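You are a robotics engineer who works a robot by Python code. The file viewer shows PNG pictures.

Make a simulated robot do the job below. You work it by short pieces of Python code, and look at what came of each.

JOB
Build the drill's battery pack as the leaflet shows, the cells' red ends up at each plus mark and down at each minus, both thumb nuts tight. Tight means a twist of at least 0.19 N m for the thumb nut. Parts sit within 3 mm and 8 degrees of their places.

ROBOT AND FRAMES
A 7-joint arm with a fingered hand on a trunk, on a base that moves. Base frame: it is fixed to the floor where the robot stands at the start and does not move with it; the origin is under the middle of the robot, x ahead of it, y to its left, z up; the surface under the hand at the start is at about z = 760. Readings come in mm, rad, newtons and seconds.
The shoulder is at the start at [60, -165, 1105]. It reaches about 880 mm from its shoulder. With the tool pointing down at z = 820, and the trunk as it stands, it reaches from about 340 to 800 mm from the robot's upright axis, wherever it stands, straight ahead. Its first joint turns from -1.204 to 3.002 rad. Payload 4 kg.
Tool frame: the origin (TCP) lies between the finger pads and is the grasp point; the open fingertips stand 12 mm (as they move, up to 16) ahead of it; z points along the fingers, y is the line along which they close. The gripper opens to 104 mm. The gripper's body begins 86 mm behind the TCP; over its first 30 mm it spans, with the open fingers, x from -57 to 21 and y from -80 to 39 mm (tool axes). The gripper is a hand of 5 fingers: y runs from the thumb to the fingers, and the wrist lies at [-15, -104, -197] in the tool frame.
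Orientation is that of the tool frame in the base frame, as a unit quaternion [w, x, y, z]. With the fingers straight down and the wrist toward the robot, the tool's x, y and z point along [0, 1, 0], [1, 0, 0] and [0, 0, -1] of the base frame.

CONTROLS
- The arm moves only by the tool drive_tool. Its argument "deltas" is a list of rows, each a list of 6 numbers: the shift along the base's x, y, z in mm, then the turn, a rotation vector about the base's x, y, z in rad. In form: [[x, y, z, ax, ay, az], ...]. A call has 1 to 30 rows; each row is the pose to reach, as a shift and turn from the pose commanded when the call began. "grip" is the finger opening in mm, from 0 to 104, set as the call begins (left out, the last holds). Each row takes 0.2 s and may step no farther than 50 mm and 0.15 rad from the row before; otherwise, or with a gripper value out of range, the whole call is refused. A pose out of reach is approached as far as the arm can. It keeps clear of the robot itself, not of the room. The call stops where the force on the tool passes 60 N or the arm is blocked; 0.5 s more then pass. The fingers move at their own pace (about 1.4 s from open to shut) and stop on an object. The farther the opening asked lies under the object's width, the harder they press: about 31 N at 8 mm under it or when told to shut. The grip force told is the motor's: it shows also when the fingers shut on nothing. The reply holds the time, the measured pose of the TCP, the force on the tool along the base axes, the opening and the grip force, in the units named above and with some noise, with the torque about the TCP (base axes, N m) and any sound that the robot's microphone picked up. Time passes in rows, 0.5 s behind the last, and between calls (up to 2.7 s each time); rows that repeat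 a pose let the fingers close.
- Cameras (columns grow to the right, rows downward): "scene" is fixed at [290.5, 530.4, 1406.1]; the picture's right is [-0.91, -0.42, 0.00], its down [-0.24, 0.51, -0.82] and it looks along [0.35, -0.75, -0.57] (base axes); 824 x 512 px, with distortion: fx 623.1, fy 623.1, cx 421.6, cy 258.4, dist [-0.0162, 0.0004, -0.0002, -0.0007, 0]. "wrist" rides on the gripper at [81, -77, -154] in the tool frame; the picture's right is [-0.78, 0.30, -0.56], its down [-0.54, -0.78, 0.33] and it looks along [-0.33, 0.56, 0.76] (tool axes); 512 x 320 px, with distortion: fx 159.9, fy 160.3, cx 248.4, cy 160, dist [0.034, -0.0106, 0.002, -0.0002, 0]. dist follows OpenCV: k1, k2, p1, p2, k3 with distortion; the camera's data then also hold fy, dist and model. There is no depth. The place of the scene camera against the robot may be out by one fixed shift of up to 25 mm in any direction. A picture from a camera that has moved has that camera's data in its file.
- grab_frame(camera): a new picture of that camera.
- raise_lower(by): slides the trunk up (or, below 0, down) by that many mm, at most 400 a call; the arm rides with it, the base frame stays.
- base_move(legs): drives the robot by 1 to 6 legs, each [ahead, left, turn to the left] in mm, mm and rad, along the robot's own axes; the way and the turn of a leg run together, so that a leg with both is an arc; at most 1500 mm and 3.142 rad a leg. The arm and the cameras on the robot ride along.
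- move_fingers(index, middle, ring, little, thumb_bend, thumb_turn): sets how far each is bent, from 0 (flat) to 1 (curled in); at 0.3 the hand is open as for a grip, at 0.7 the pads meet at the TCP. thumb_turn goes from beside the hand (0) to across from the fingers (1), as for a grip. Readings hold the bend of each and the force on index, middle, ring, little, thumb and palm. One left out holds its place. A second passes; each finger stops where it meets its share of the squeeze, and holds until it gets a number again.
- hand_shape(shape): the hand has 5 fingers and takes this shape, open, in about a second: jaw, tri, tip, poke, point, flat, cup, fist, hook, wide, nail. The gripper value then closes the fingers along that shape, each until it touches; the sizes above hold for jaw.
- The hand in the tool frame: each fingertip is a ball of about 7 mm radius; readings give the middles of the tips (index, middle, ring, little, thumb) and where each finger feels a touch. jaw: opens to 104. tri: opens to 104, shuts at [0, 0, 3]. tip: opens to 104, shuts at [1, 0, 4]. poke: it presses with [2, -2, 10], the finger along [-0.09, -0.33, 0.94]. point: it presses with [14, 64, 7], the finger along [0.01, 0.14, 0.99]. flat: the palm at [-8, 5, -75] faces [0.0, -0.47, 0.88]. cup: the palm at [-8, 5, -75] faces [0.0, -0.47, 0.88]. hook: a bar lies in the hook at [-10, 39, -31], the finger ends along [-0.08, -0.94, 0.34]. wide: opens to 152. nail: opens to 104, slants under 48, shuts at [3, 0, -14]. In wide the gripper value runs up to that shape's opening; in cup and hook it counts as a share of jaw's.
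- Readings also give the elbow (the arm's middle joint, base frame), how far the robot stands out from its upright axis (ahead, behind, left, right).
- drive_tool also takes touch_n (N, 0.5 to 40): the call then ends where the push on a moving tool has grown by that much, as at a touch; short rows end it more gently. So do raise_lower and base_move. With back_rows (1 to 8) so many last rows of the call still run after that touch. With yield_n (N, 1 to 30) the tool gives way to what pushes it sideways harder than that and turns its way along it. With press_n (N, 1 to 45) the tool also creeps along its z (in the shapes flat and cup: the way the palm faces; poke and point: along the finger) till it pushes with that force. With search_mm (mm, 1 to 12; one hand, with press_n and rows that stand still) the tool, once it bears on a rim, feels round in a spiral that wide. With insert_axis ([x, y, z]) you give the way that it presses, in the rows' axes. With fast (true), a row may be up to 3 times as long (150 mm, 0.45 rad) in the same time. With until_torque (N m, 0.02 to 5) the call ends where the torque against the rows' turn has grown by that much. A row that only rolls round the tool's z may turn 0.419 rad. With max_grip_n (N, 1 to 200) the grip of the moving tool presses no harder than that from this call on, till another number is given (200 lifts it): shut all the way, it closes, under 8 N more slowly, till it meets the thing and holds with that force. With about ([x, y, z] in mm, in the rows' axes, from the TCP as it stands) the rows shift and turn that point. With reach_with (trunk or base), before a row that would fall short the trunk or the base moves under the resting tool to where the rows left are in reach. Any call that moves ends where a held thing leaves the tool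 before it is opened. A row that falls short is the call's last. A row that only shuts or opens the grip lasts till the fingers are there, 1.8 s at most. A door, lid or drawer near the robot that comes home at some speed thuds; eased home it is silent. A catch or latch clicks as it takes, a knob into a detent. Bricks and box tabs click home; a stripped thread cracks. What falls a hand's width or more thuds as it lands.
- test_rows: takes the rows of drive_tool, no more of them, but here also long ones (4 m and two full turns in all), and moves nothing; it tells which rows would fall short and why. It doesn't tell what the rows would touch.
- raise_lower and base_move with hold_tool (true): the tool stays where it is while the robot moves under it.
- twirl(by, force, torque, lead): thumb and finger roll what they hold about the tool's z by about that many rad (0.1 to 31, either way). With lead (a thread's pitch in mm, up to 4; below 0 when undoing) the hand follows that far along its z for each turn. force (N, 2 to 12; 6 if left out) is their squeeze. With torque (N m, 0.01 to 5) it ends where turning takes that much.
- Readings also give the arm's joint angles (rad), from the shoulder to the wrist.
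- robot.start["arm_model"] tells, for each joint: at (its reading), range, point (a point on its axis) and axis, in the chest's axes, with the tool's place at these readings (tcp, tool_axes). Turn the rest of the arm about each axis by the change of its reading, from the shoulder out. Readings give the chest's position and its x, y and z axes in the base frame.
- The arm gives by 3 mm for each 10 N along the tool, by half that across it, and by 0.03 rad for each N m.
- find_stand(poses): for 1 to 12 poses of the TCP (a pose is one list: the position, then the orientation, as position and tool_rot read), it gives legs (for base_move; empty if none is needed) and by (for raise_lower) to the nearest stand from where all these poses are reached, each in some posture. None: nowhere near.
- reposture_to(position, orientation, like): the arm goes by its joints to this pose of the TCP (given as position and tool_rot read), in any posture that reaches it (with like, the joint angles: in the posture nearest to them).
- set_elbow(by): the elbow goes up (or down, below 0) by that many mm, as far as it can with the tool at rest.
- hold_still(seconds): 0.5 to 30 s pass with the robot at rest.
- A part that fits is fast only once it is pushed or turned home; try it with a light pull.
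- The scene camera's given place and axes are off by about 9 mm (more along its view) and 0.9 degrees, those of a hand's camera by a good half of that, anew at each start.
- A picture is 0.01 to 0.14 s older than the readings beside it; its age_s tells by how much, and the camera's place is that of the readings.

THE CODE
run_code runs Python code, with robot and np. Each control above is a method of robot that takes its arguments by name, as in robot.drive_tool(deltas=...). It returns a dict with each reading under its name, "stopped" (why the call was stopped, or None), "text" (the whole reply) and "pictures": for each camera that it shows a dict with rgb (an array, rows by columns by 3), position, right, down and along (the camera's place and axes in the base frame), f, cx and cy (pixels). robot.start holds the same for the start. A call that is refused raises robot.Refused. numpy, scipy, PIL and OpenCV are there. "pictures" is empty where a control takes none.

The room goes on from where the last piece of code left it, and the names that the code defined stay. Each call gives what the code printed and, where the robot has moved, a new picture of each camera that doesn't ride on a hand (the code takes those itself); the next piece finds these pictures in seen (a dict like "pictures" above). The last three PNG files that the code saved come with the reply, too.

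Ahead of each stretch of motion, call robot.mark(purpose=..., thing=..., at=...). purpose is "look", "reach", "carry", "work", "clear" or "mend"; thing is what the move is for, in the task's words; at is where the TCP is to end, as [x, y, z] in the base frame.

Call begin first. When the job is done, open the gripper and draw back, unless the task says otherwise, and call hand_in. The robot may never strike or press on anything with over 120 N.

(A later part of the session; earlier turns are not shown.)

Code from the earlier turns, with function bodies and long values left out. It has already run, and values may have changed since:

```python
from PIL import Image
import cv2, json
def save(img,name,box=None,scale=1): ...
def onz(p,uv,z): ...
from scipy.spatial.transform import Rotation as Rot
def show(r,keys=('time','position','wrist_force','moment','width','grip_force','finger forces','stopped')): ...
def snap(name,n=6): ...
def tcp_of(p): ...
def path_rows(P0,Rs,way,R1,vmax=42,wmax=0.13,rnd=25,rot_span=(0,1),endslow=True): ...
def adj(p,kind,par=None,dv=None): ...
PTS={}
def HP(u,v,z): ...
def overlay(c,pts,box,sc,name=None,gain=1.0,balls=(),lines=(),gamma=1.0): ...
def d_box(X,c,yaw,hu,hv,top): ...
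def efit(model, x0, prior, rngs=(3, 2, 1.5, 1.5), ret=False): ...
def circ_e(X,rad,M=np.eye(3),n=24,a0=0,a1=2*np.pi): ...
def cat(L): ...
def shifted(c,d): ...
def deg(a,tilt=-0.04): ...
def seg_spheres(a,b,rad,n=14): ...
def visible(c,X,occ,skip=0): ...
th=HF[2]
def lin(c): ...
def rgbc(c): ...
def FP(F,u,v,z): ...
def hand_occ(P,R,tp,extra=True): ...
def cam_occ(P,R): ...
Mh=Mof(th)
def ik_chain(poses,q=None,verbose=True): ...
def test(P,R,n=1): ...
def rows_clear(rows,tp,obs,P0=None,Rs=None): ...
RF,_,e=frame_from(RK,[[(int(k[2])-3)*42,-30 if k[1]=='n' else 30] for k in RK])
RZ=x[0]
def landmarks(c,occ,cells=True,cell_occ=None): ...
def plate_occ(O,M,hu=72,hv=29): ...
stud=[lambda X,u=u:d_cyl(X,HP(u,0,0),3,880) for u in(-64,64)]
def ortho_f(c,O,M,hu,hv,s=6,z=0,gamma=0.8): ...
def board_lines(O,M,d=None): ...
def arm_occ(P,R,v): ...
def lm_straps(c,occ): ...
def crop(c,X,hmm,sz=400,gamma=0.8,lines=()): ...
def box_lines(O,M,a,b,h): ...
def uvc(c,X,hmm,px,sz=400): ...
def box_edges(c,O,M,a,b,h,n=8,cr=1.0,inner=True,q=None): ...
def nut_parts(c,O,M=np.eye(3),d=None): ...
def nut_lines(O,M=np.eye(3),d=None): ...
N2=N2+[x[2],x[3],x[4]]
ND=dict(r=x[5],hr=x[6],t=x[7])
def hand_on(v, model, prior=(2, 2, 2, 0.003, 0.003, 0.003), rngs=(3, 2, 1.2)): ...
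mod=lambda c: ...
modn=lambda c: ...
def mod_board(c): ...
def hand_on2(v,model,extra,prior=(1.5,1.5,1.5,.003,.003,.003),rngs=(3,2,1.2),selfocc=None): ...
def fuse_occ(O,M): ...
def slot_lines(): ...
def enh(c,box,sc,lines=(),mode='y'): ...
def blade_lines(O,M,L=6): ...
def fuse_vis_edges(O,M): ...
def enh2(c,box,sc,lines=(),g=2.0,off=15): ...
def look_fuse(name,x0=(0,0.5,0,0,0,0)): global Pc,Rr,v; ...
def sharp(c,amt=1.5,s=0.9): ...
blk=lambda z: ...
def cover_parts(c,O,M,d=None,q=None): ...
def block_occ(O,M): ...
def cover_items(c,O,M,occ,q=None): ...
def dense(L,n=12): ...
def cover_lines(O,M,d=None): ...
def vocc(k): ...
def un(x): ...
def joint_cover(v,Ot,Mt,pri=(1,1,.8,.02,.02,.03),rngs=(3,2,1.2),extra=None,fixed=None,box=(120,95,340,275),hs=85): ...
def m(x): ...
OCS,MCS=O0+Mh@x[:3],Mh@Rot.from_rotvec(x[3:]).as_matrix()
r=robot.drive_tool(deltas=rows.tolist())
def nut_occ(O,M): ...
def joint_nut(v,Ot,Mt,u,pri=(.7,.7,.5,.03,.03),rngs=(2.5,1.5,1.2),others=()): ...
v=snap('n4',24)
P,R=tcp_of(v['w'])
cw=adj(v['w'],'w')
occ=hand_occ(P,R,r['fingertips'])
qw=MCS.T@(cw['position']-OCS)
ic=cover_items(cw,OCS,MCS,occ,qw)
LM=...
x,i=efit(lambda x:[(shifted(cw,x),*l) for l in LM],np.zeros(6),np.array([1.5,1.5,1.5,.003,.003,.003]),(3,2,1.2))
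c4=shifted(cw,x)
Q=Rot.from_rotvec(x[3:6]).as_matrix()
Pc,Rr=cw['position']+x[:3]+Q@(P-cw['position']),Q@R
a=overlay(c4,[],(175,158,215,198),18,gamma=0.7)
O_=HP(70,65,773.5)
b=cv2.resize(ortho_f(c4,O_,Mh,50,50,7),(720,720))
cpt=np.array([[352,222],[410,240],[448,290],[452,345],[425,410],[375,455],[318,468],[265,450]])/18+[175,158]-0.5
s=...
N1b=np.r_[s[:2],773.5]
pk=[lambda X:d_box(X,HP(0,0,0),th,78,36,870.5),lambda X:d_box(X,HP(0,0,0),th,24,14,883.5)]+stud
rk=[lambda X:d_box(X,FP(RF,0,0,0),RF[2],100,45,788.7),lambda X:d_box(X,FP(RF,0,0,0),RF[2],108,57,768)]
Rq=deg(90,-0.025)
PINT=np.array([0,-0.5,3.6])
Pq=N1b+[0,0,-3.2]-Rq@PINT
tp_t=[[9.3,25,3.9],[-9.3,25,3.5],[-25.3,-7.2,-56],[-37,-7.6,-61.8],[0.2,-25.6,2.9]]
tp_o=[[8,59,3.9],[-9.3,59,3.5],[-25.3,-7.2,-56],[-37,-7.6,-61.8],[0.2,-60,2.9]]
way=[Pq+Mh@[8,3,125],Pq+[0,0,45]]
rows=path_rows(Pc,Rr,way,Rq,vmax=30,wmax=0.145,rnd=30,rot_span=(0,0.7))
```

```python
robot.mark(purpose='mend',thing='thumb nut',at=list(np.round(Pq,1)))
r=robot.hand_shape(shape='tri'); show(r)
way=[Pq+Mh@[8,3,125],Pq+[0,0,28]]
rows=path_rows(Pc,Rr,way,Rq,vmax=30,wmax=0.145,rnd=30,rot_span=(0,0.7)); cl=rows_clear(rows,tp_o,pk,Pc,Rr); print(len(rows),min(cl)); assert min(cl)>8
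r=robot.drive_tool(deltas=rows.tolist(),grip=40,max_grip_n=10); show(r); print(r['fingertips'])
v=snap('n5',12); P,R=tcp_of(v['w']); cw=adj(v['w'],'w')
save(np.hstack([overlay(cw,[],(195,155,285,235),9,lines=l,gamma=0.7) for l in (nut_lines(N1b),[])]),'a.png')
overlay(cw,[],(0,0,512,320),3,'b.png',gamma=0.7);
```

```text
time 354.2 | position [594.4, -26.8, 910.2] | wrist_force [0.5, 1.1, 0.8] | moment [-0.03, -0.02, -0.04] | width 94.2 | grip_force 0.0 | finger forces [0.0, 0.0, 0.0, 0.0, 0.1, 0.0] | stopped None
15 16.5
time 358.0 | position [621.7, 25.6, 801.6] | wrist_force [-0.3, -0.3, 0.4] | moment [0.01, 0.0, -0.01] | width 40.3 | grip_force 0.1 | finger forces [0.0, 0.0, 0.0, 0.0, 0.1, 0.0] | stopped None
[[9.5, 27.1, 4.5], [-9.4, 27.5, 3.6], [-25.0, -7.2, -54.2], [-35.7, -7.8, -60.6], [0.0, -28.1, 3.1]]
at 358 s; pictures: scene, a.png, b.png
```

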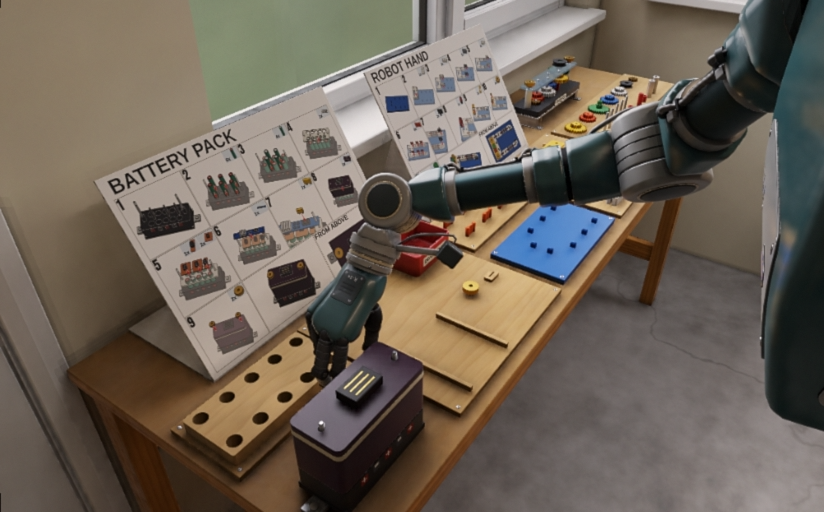

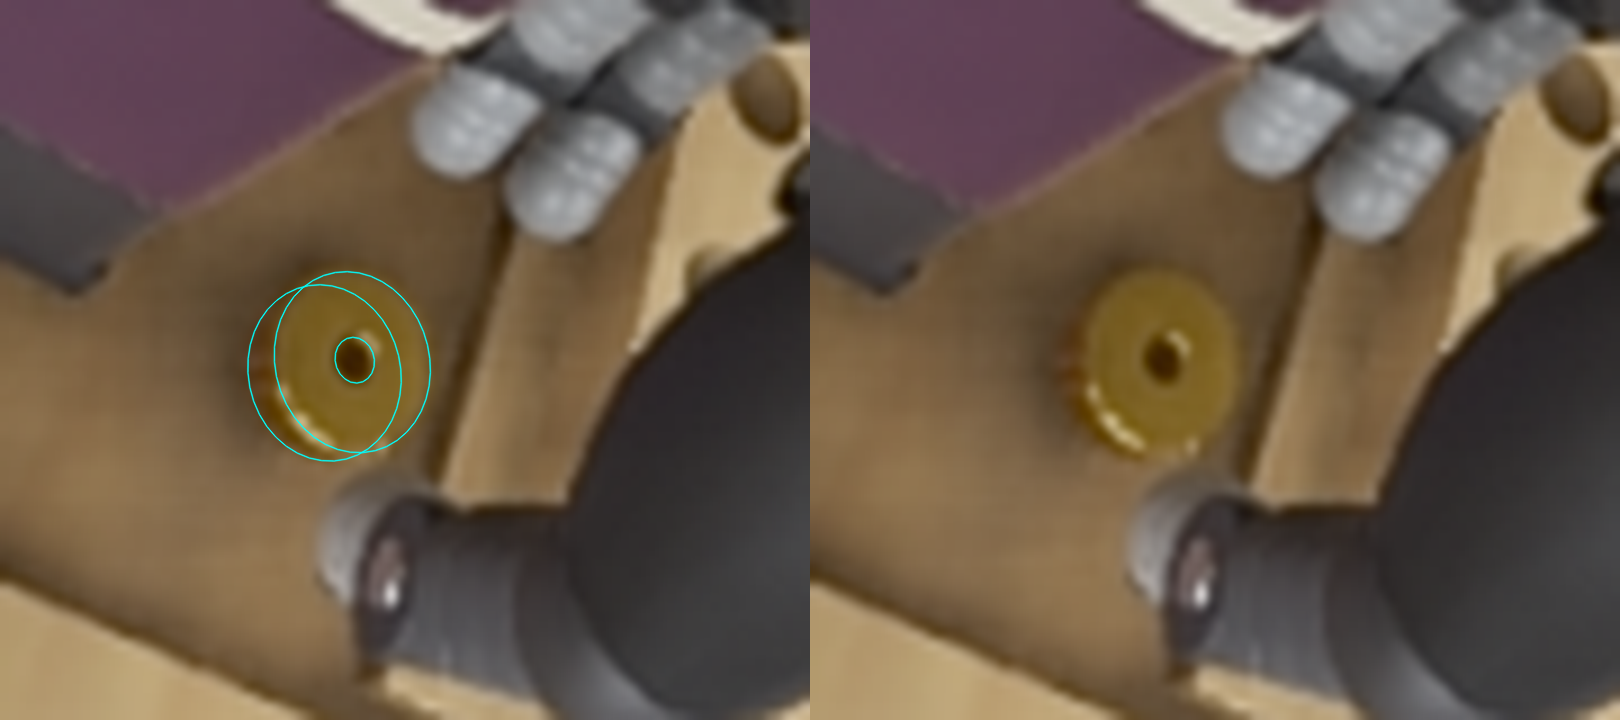

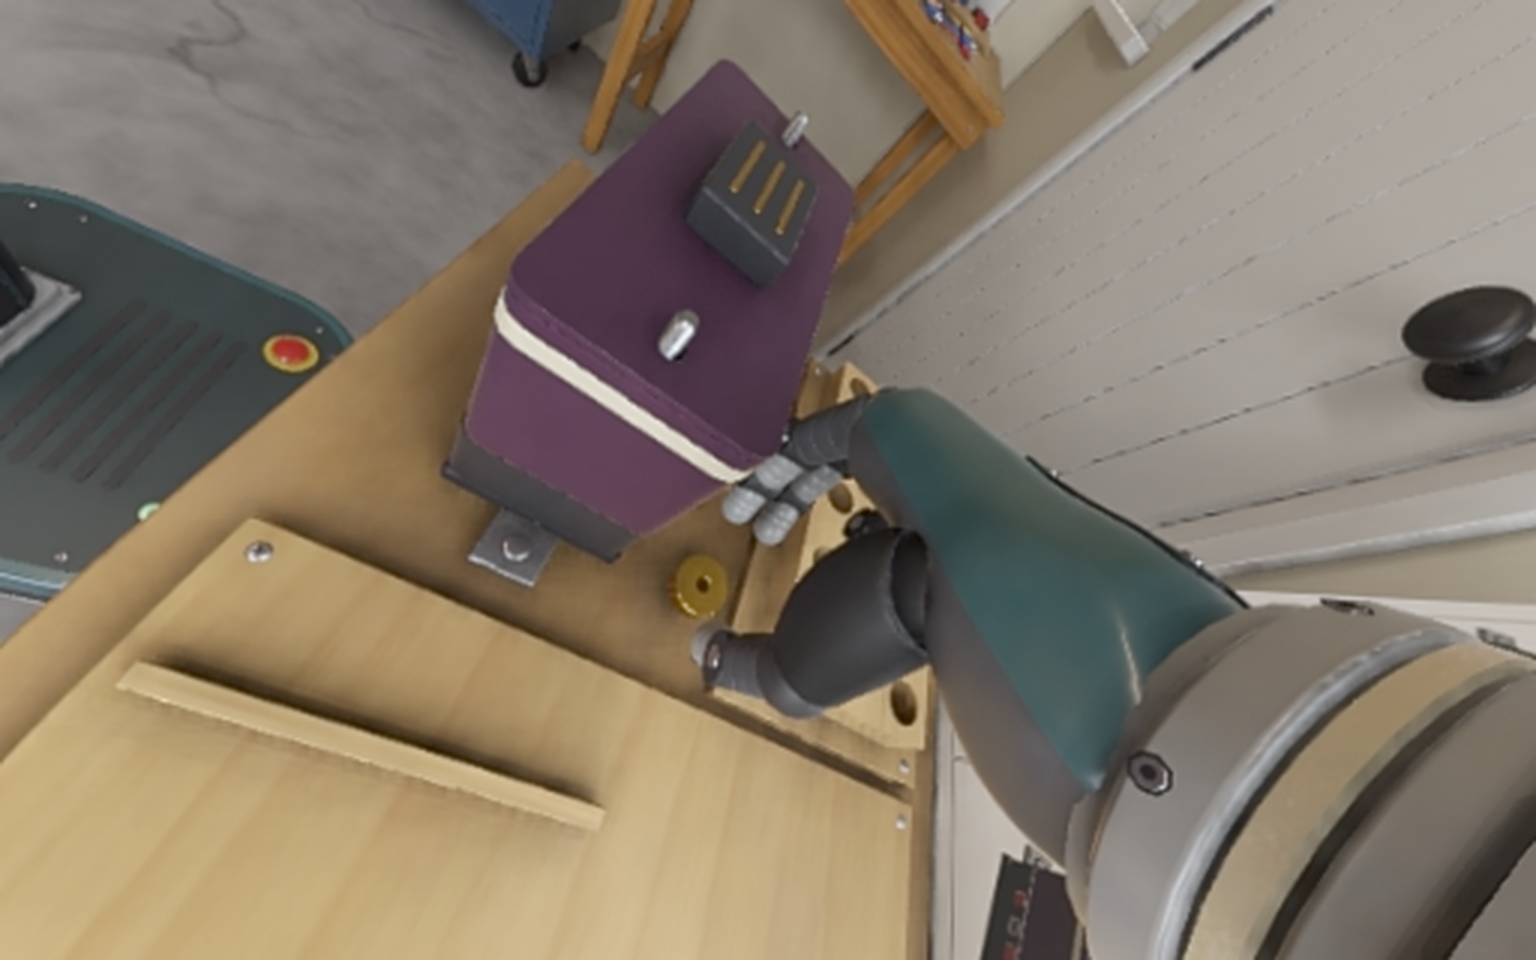

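```python
def loc_hand(v,extra_parts=None,extra_occ=()):
    P,R=tcp_of(v['w']); cw=adj(v['w'],'w'); occ=cat([hand_occ(P,R,v['r']['fingertips'])]+list(extra_occ)); ch=rgbc(cw)
    qw=MCS.T@(cw['position']-OCS); ic=cover_items(cw,OCS,MCS,cat([occ]+[seg_spheres(HP(s,0,871),HP(s,0,878),4.5,3) for s in(-64,64)]),qw); ic[2][:]=False; ic[3][:]=False; ic[7][:]=False
    body=cat([plate_occ(OCS-MCS[:,2]*z,MCS,80,38) for z in(0,15,30,45,58,68)])
    LM=landmarks(cw,cat([occ,body]),False)+[(ch,*[e[k] for e in p_],6) for p_,k in zip(cover_parts(cw,OCS,MCS,q=qw),ic) if k.any()]
    for p_ in (extra_parts(cw) if extra_parts else []):
        k=visible(cw,p_[0],occ)
        if k.any(): LM.append((ch,*[e[k] for e in p_],4))
    x,i=efit(lambda x:[(shifted(cw,x),*l) for l in LM],np.zeros(6),np.array([1.5,1.5,1.5,.003,.003,.003]),(3,2,1.2))
    Q=Rot.from_rotvec(x[3:6]).as_matrix(); Pc,Rr=cw['position']+x[:3]+Q@(P-cw['position']),Q@R; print('corr',np.round(Pc-P,2),np.round(x[3:],4),i,[len(l[1]) for l in LM])
    return Pc,Rr,shifted(cw,x)
Pc,Rr,c5=loc_hand(v)
E4=lambda O:circ_e(O,ND['r'],Mh,16,-1.0,1.9)
ch4,ch5=rgbc(c4),rgbc(c5)
def m(x):
    O=N1b+x[:3]; return [(c4,ch4,*E4(O),6)]+[(c5,ch5,*p_,3) for p_ in nut_parts(c5,O)]
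x,i=efit(m,np.zeros(3),np.array([3,3,3]),(2,1.5,1.2)); N1c=N1b+x; print(np.round(x,2),i,N1c,'in tool',np.round(Rr.T@(N1c-Pc),2))
save(np.hstack([overlay(c5,[],(210,170,260,220),14,lines=nut_lines(N1c),gamma=0.7),overlay(c4,[],(170,152,220,202),14,lines=nut_lines(N1c),gamma=0.7)]),'a.png')
```

```text
corr [-0.45 -0.92  1.27] [ 0.0006 -0.0017  0.0002] (162, 220, 0.18) [26, 60, 26, 40, 34, 34]
[ 0.75  0.01 -1.23] (81, 82, 0.19) [621.60557979  28.06418667 772.2653711 ] in tool [-0.89  0.84 30.62]
at 358 s; pictures: a.png
```

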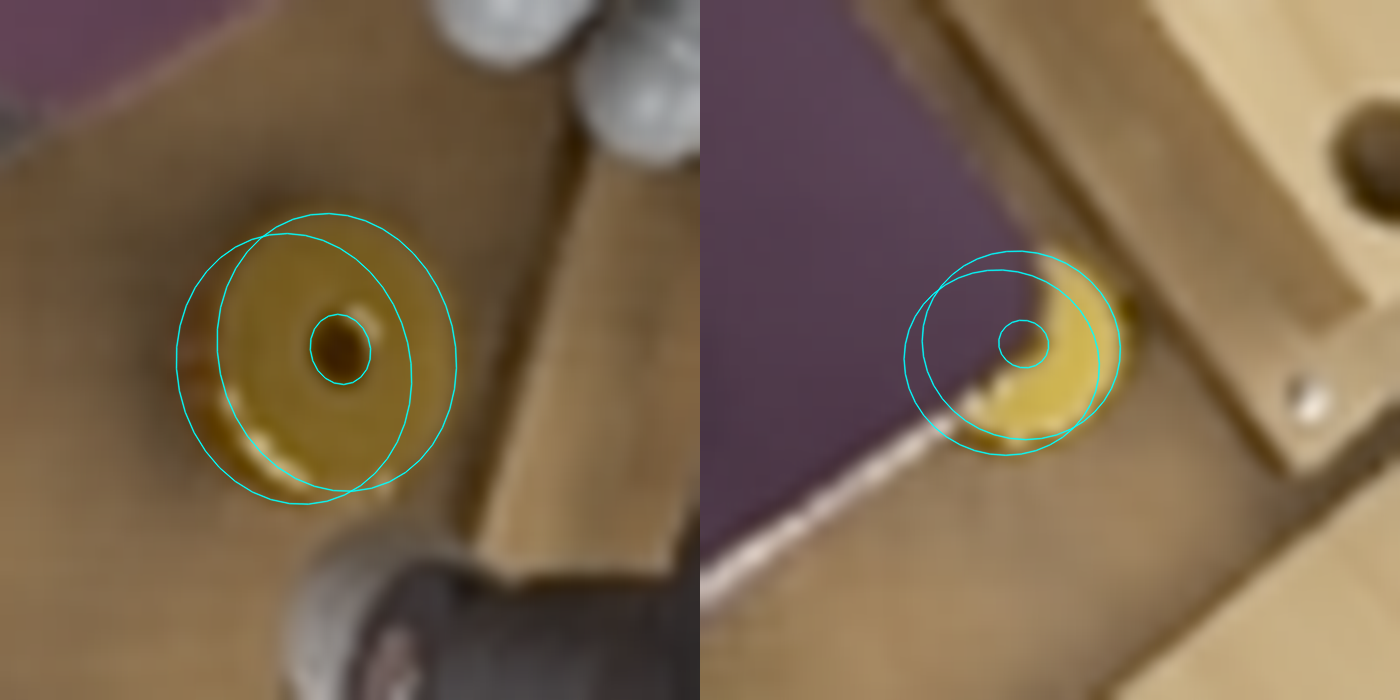

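```python
N1c=N1c+[-0.2,0,0.4]
Pq=N1c+[0,0,-3.4]-Rq@PINT; d=Pq-Pc; rv=Rot.from_matrix(Rq@Rr.T).as_rotvec(); print(np.round(d,2))
rows=[list(d*[1,1,0]*min(1,k/2)+[0,0,-z])+list(rv) for k,z in enumerate([5,10,15,20,24,26.5,28,29,-d[2]],1)]
r=robot.drive_tool(deltas=rows,touch_n=1.8,grip=36); show(r); print(r['fingertips'])
v=snap('n6',10); Pc,Rr,c6=loc_hand(v,lambda c:nut_parts(c,N1c)); print('nut in tool',np.round(Rr.T@(N1c-Pc),2))
save(np.hstack([overlay(c6,[],(200,150,285,235),9,lines=l,gamma=0.7) for l in (nut_lines(N1c),[])]),'a.png')
```

```text
[  1.05   1.88 -29.97]
time 360.5 | position [624.5, 28.2, 773.9] | wrist_force [-0.1, 0.0, -1.1] | moment [-0.02, 0.01, 0.0] | width 36.2 | grip_force 0.1 | finger forces [0.1, 0.1, 0.0, 0.1, 0.0, 0.1] | stopped stopped in row 9: the force on the tool changed by as much as was asked; the commanded pose now lies on the row's line, as far along as the tool got
   >> stopped in row 9: the force on the tool changed by as much as was asked; the commanded pose now lies on the row's line, as far along as the tool got
[[9.7, 25.2, 3.7], [-9.4, 25.8, 3.9], [-25.0, -7.2, -54.2], [-37.3, -7.5, -61.3], [0.0, -26.6, 3.0]]
corr [0.02 0.21 0.06] [ 0.0018 -0.0048 -0.0025] (207, 250, 0.26) [12, 46, 23, 40, 29, 34, 36, 16, 14]
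nut in tool [ 0.95 -2.08  0.52]
at 360 s; pictures: scene, a.png
```

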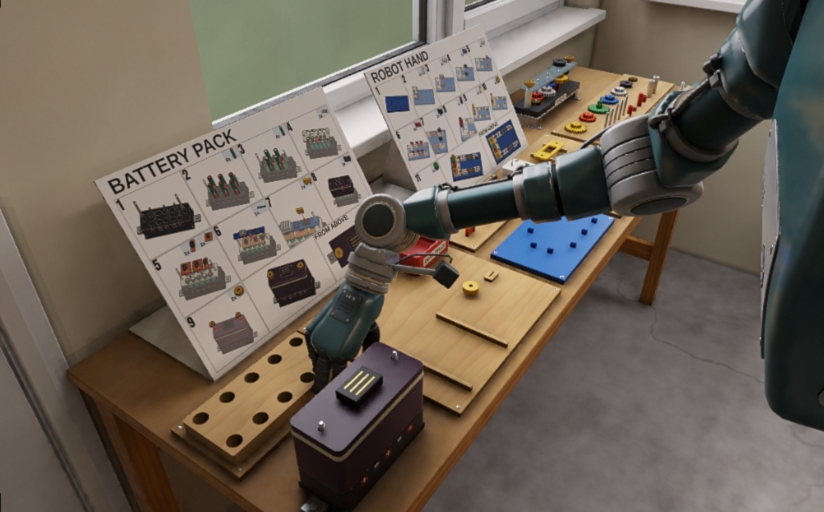

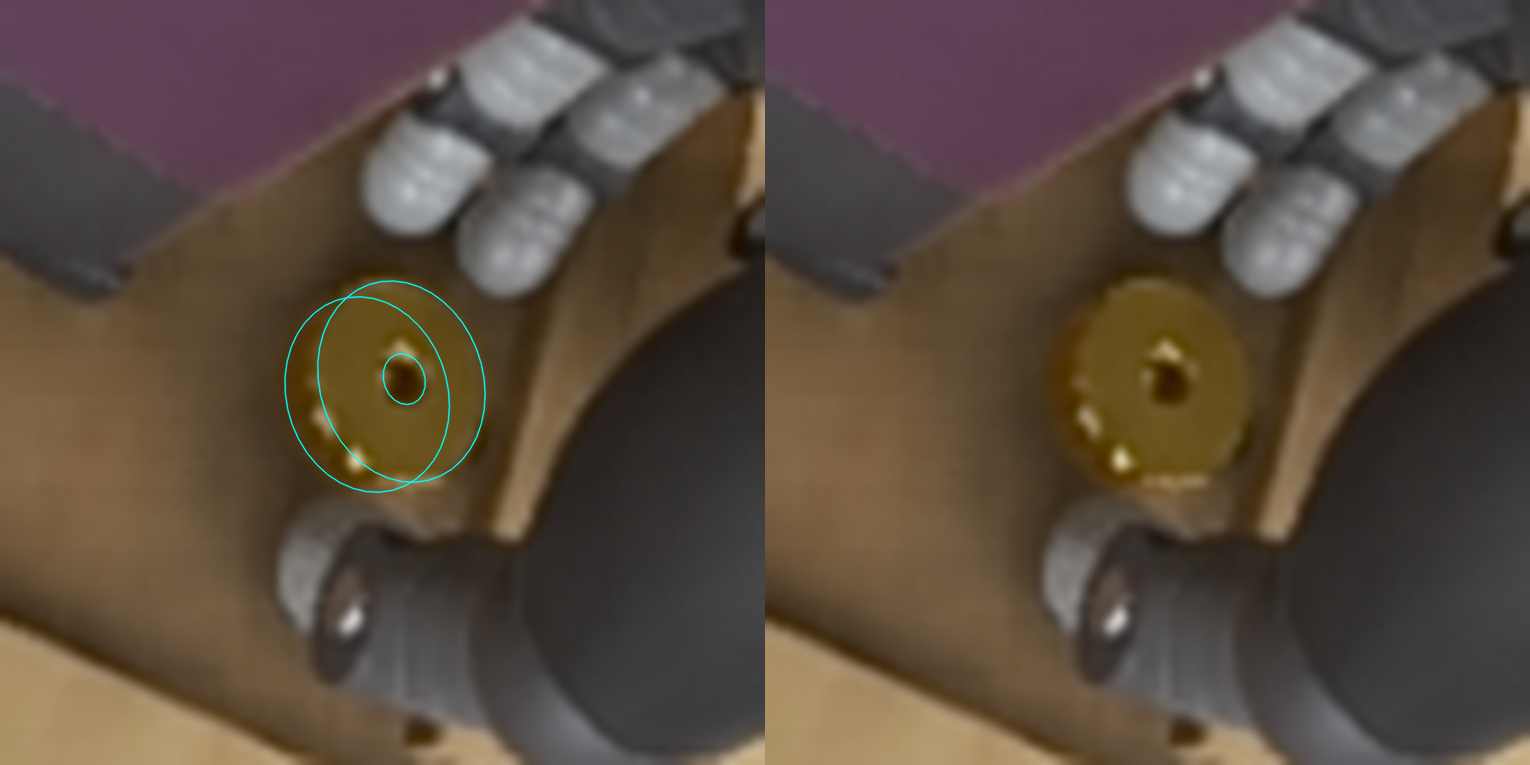

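```python
d=Rr@[0.8,-2.3,0]; d[2]=0.2
r=robot.drive_tool(deltas=[list(d)+[0,0,0]]*5,grip=0,max_grip_n=10); show(r); print(r['fingertips'])
if min(np.array(r['finger forces'])[[0,1,4]])>1.5:
    r=robot.drive_tool(deltas=[[0,0,z,0,0,0] for z in (3,8,15,22)]); show(r); print(r['fingertips'])
v=snap('n7',10); Pc,Rr,c7=loc_hand(v)
OtN=np.array([0.1,0.3,0.6]); MtN=Rr.T
save(np.hstack([overlay(c7,[],(200,150,285,235),9,lines=l,gamma=0.7) for l in (nut_lines(Pc+Rr@OtN),[])]),'a.png')
```

```text
time 362.0 | position [622.4, 26.0, 772.6] | wrist_force [0.3, -0.2, -0.6] | moment [-0.02, -0.01, 0.01] | width 18.5 | grip_force 8.1 | finger forces [4.0, 2.4, 0.0, 0.1, 6.3, 0.0] | stopped None
   >> mean force: [-0.14, -0.22, 0.19] / touch: [[7.5, 11.1, 3.5], [-5.5, 10.3, 3.9], -, -, [1.1, -12.2, 3.3]]
[[8.5, 16.4, 3.9], [-9.0, 14.7, 4.2], [-24.9, -6.3, -59.0], [-36.0, -7.8, -65.5], [-0.4, -18.8, 2.7]]
time 363.2 | position [622.1, 24.7, 794.4] | wrist_force [-0.5, -0.7, -1.5] | moment [0.01, 0.0, -0.02] | width 18.9 | grip_force 7.4 | finger forces [4.1, 2.3, 0.0, 0.0, 6.4, 0.0] | stopped None
   >> touch: [[7.3, 11.4, 3.7], [-5.5, 11.1, 3.3], -, -, [0.9, -11.8, 3.0]]
[[8.5, 16.4, 3.9], [-9.0, 14.7, 4.2], [-24.9, -4.0, -65.9], [-36.5, -6.5, -70.4], [-0.4, -18.8, 2.7]]
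corr [ 0.35 -0.46  0.61] [ 0.0032 -0.0024 -0.0001] (156, 213, 0.18) [19, 60, 26, 40, 34, 34]
at 363 s; pictures: scene, a.png
```

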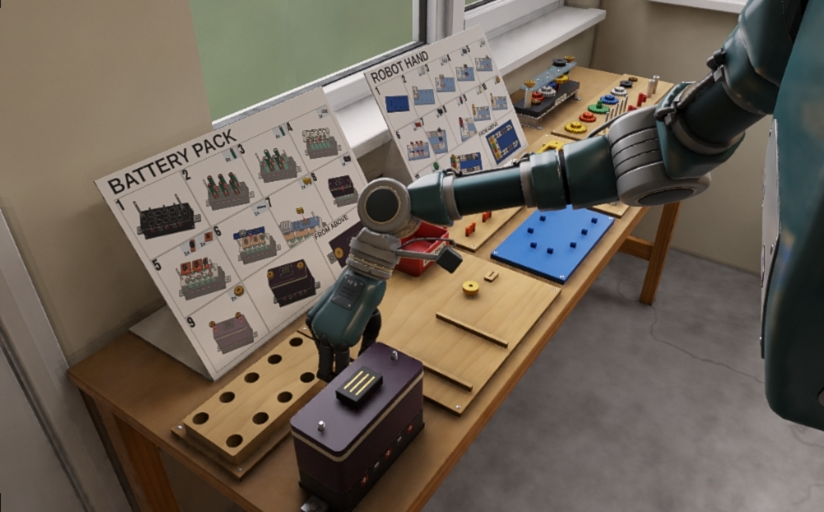

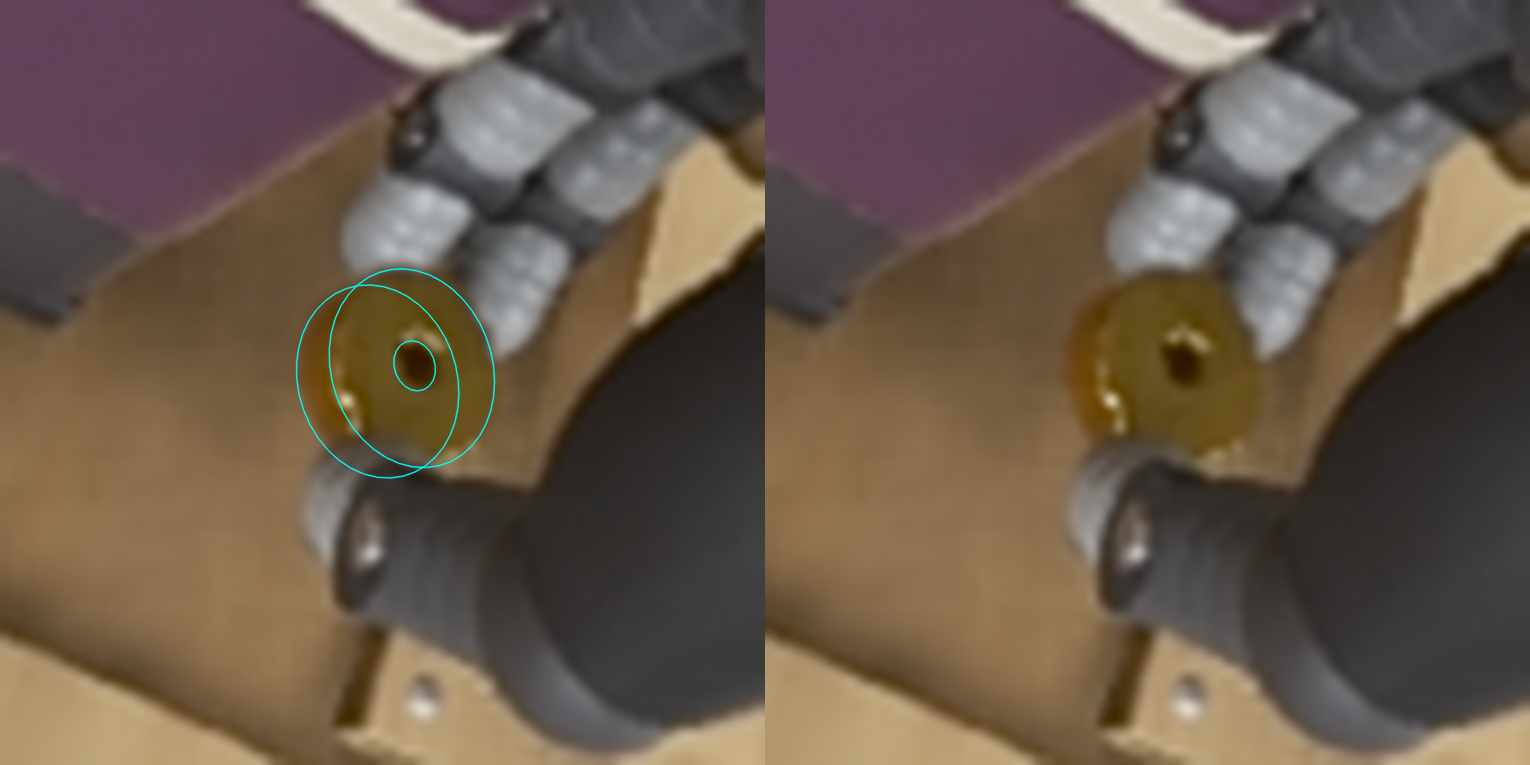

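```python
OtN=np.array([0.2,0.4,0.3])
Rg=Rot.from_rotvec([0,0,np.radians(-22)]).as_matrix()@Rr; Pg=HP(64,0,898)-Rg@OtN; print(Pg)
way=[np.r_[Pc[:2],908],[Pg[0],Pg[1],908],Pg]
rows=path_rows(Pc,Rr,way,Rg,vmax=18,rnd=22,rot_span=(0.45,0.95))
cl=rows_clear(rows,r['fingertips'],pk,Pc,Rr); print(len(rows),cl); assert min(cl)>6
robot.mark(purpose='carry',thing='thumb nut',at=list(np.round(Pg-[0,0,5],1)))
r=robot.drive_tool(deltas=rows.tolist()); show(r); print(r['fingertips'])
v=snap('n8',12); J=joint_nut(v,OtN,MtN,64); J=joint_nut(v,J[2],J[3],64)
```

```text
[550.90237613  46.29080745 898.28834778]
14 [15.5, 15.5, 15.5, 15.5, 16.0, 18.0, 20.1, 24.6, 28.1, 27.1, 25.1, 21.6, 18.7, 13.2]
time 366.5 | position [553.0, 45.2, 898.0] | wrist_force [0.0, 0.5, 0.4] | moment [0.01, -0.04, 0.0] | width 19.0 | grip_force 6.6 | finger forces [3.3, 2.6, 0.1, 0.0, 6.0, 0.0] | stopped None
   >> touch: [[7.8, 10.8, 3.0], [-4.9, 9.9, 2.9], -, -, [0.3, -11.8, 2.8]]
[[10.0, 16.2, 3.7], [-7.8, 14.4, 3.7], [-24.9, -4.0, -65.9], [-37.4, -4.6, -70.4], [-0.6, -18.1, 2.9]]
hand corr [-1.53  2.52  1.85] [-0.0022 -0.0042 -0.0029] (264, 280, 0.18) n lm [19, 45, 21, 34, 30, 30] [29, 16, 9] [24, 16, 7]
in tool [-0.12  0.22 -0.17] axis [ 0.036  0.019 -0.999] | top vs stud [ -2.41   0.8  898.71] axis [-0.01  -0.038  0.999] bottom [ -2.28   1.31 885.42]
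hand corr [-1.5   2.55  1.75] [-0.002  -0.0045 -0.003 ] (265, 281, 0.18) n lm [19, 44, 21, 34, 30, 30] [29, 16, 9] [26, 16, 7]
in tool [-0.03  0.13 -0.33] axis [ 0.037  0.016 -0.999] | top vs stud [ -2.39   0.71 898.77] axis [-0.007 -0.04   0.999] bottom [ -2.3    1.24 885.48]
at 367 s; pictures: scene, a.png
```

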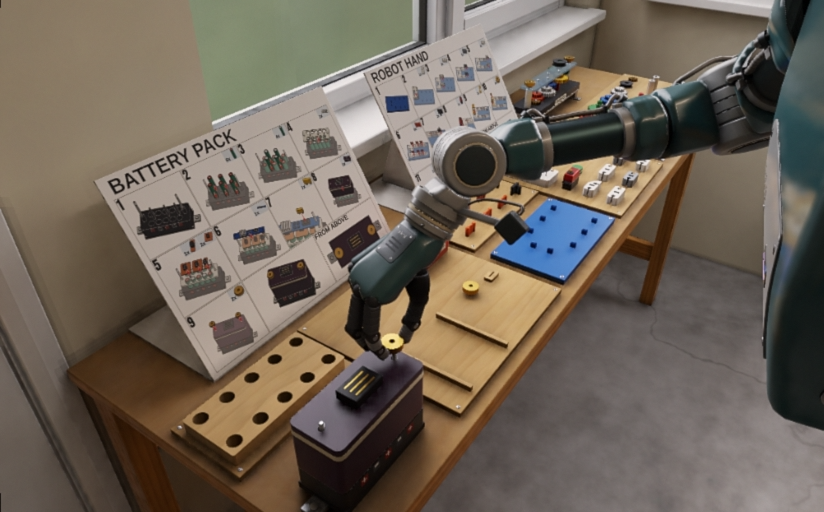

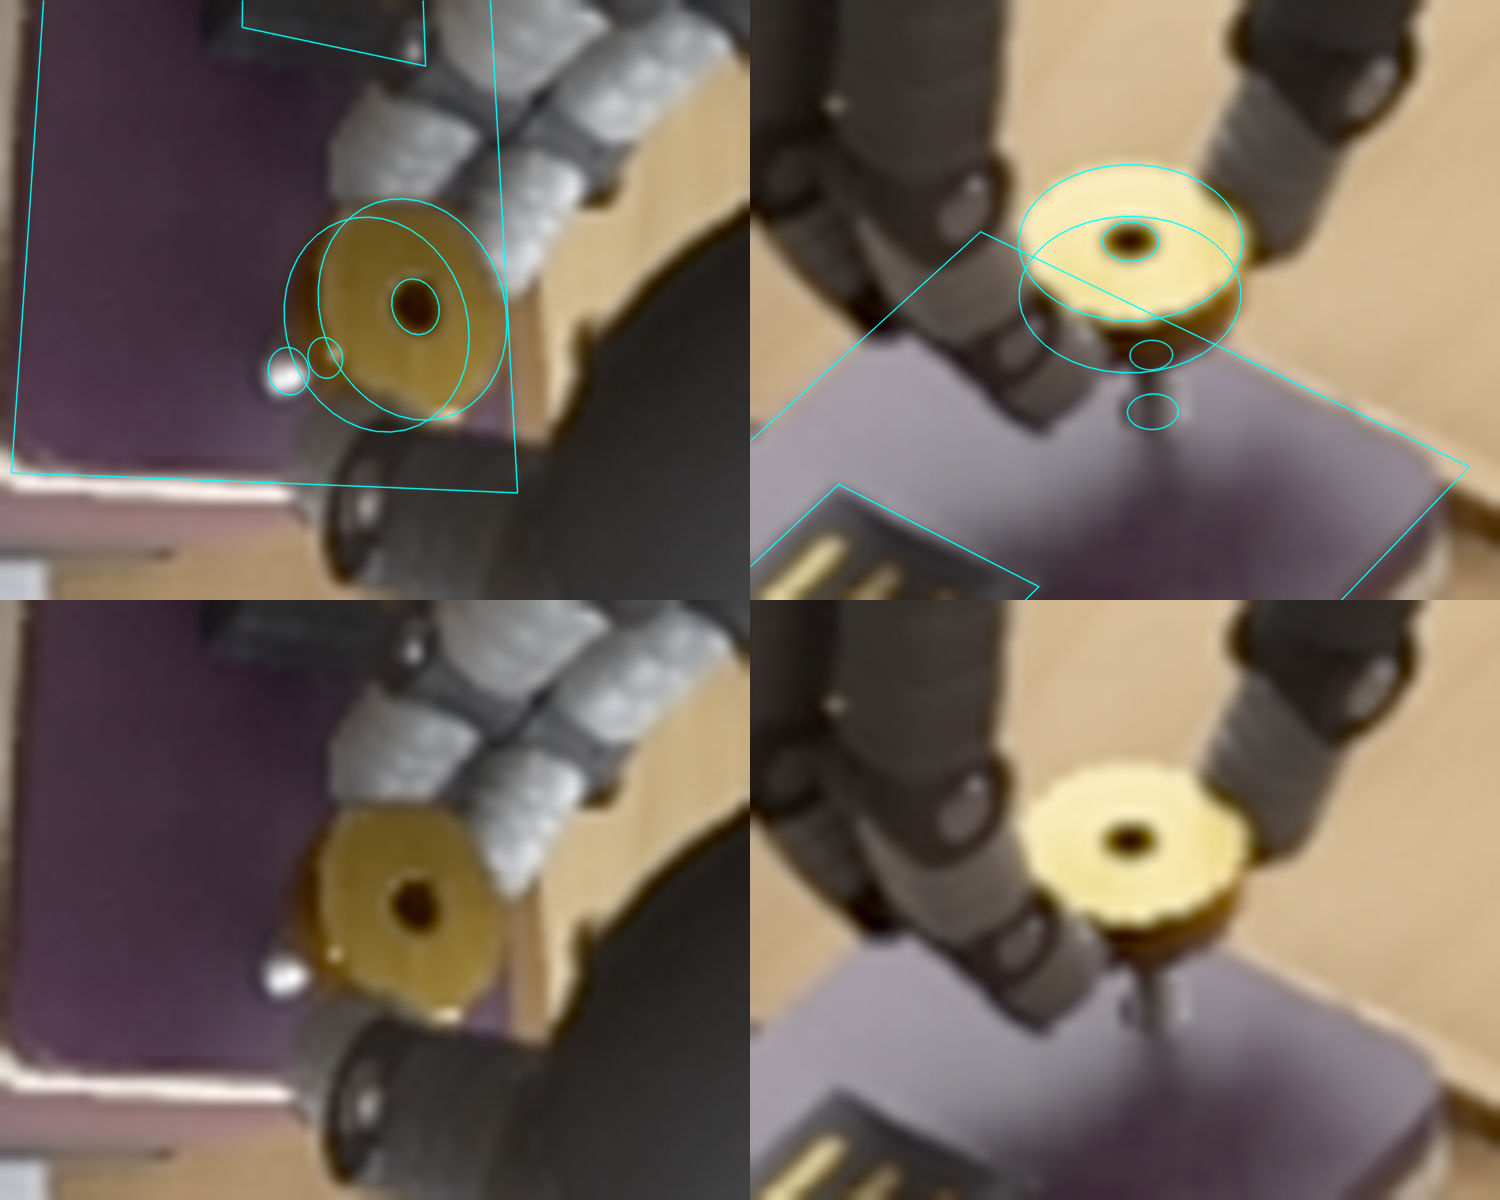

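```python
def nut_rows(J,u,zs,k=0.7,off=(0,0)):
    Pc,Rr,Ot,Mt=J; ax=Rr@Mt[:,2]; rv=np.cross(ax,[0,0,1.])*k; Rk=Rot.from_rotvec(rv).as_matrix()@Rr
    Ob=Ot-12.5*Mt[:,2]
    return [list(HP(u+off[0],off[1],z-12.5)-Rk@Ob-Pc)+list(rv) for z in zs]
rows=nut_rows(J,64,[897.8,896.3,895,893.8,892.6,891.4,890.2,889,887.8,886.6]); print(np.round(rows[0],3))
r=robot.drive_tool(deltas=rows,touch_n=2.2); show(r); print(r['fingertips'])
v=snap('n9',12); J=joint_nut(v,J[2],J[3],64)
```

```text
[-1.244 -2.187 -0.97   0.009  0.027 -0.   ]
time 369.0 | position [551.1, 42.7, 888.2] | wrist_force [0.0, 1.4, -1.4] | moment [-0.02, -0.01, 0.0] | width 18.7 | grip_force 8.7 | finger forces [5.6, 2.4, 0.0, 0.0, 6.6, 0.0] | stopped stopped in row 10: the force on the tool changed by as much as was asked; the commanded pose now lies on the row's line, as far along as the tool got
   >> touch: [[8.3, 11.8, 4.0], [-5.6, 9.6, 4.3], -, -, [0.6, -10.9, 2.7]] / stopped in row 10: the force on the tool changed by as much as was asked; the commanded pose now lies on the row's line, as far along as the tool got
[[8.7, 17.2, 4.6], [-8.6, 14.4, 4.2], [-24.9, -4.0, -65.9], [-37.4, -4.6, -70.4], [-0.3, -16.7, 2.8]]
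hand corr [-2.14  0.45  0.6 ] [-0.0011 -0.0037 -0.0034] (259, 272, 0.18) n lm [17, 45, 19, 33, 28, 29] [28, 16, 8] [25, 16, 8]
in tool [ 0.69  1.37 -0.03] axis [ 0.047  0.019 -0.999] | top vs stud [ -0.52  -0.95 888.61] axis [-0.008 -0.019  1.   ] bottom [ -0.41  -0.69 875.31]
at 369 s; pictures: scene, a.png
```

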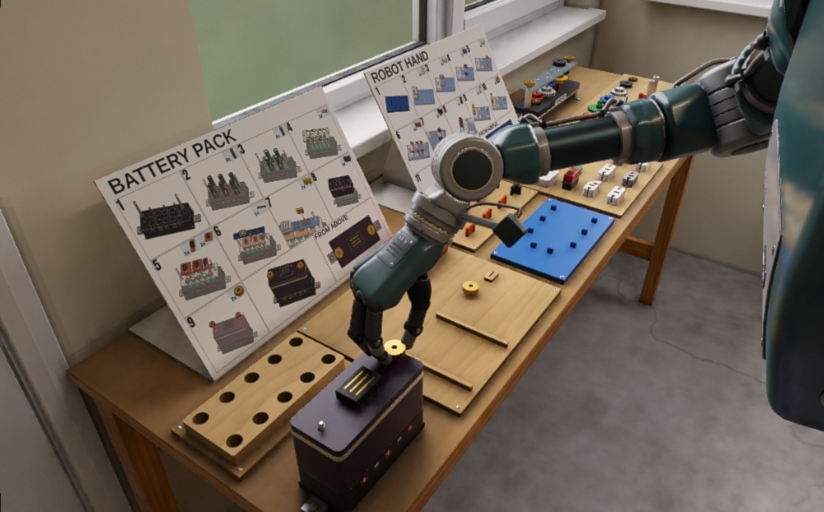

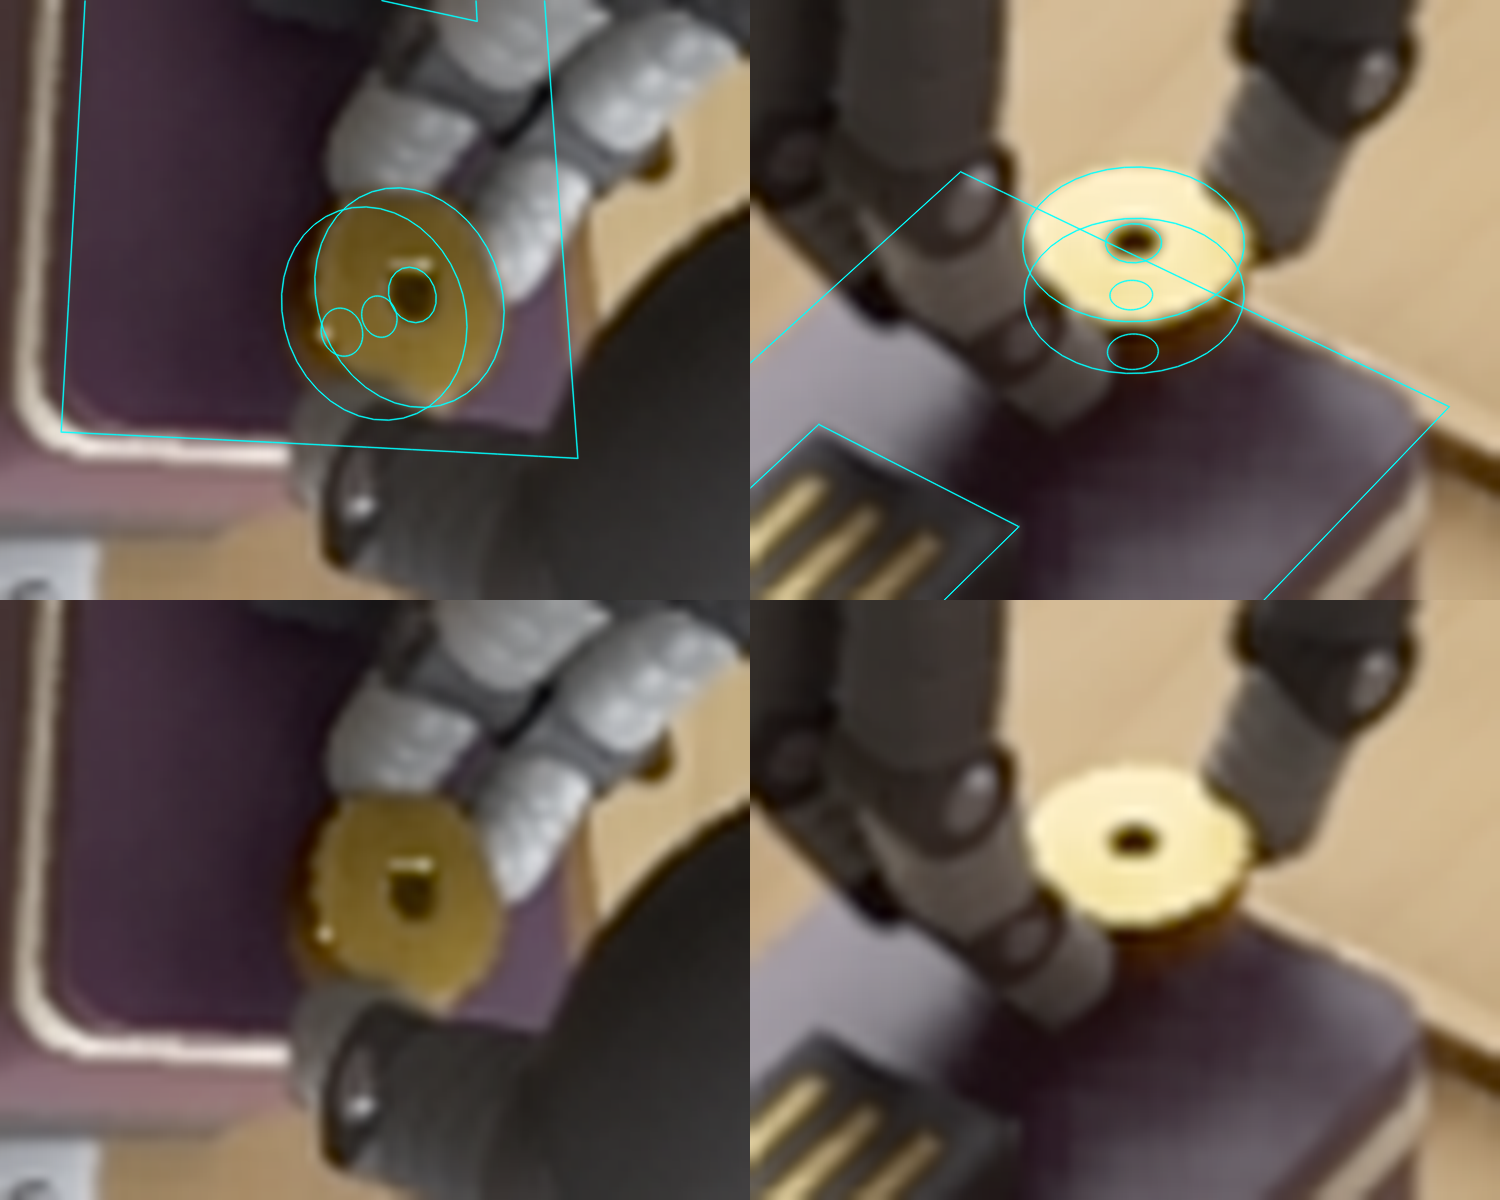

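```python
Pc,Rr,Ot,Mt=J
robot.mark(purpose='work',thing='thumb nut',at=list(np.round(HP(64,0,883),1)))
ctr=HP(64,0,0); Ot2=np.array([0.2,0.6,0.0])
rows=[]
for k in range(1,11):
    a=-0.13*k; Rk=Rot.from_rotvec([0,0,a]).as_matrix()@Rr; Pk=np.r_[ctr[:2],0]-Rk@Ot2; d=Pk-Pc; d[2]=0
    rows.append(list(d*min(1,k/2))+[0,0,a])
print(np.round(rows[1],2))
r=robot.drive_tool(deltas=rows,press_n=2.5,insert_axis=[0,0,-1],until_torque=0.15); show(r); print(r['fingertips'])
v=snap('n10',12); J=joint_nut(v,Ot2,Mt,64)
```

```text
[ 0.68  0.3   0.    0.    0.   -0.26]
time 371.4 | position [550.9, 42.6, 888.3] | wrist_force [-2.4, -1.9, 0.9] | moment [-0.02, -0.01, 0.0] | width 16.7 | grip_force 9.9 | finger forces [5.0, 2.9, 0.1, 0.0, 10.2, 0.1] | stopped None
   >> touch: [[8.0, 9.9, 4.3], [-5.3, 8.9, 3.0], -, -, [1.3, -13.2, 2.5]]
[[9.2, 15.2, 4.2], [-9.0, 12.5, 2.7], [-24.9, -4.0, -65.9], [-37.4, -4.6, -70.4], [-1.1, -18.0, 3.3]]
hand corr [-0.55  1.75 -0.6 ] [-0.002  -0.0032 -0.    ] (435, 469, 0.18) n lm [200, 58, 15, 40, 24, 24] [31, 16, 9] [27, 16, 9]
in tool [0.54 0.73 0.13] axis [ 0.047  0.007 -0.999] | top vs stud [  0.5   -0.26 887.32] axis [-0.017 -0.015  1.   ] bottom [  0.73  -0.06 874.03]
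at 371 s; pictures: scene, a.png
```

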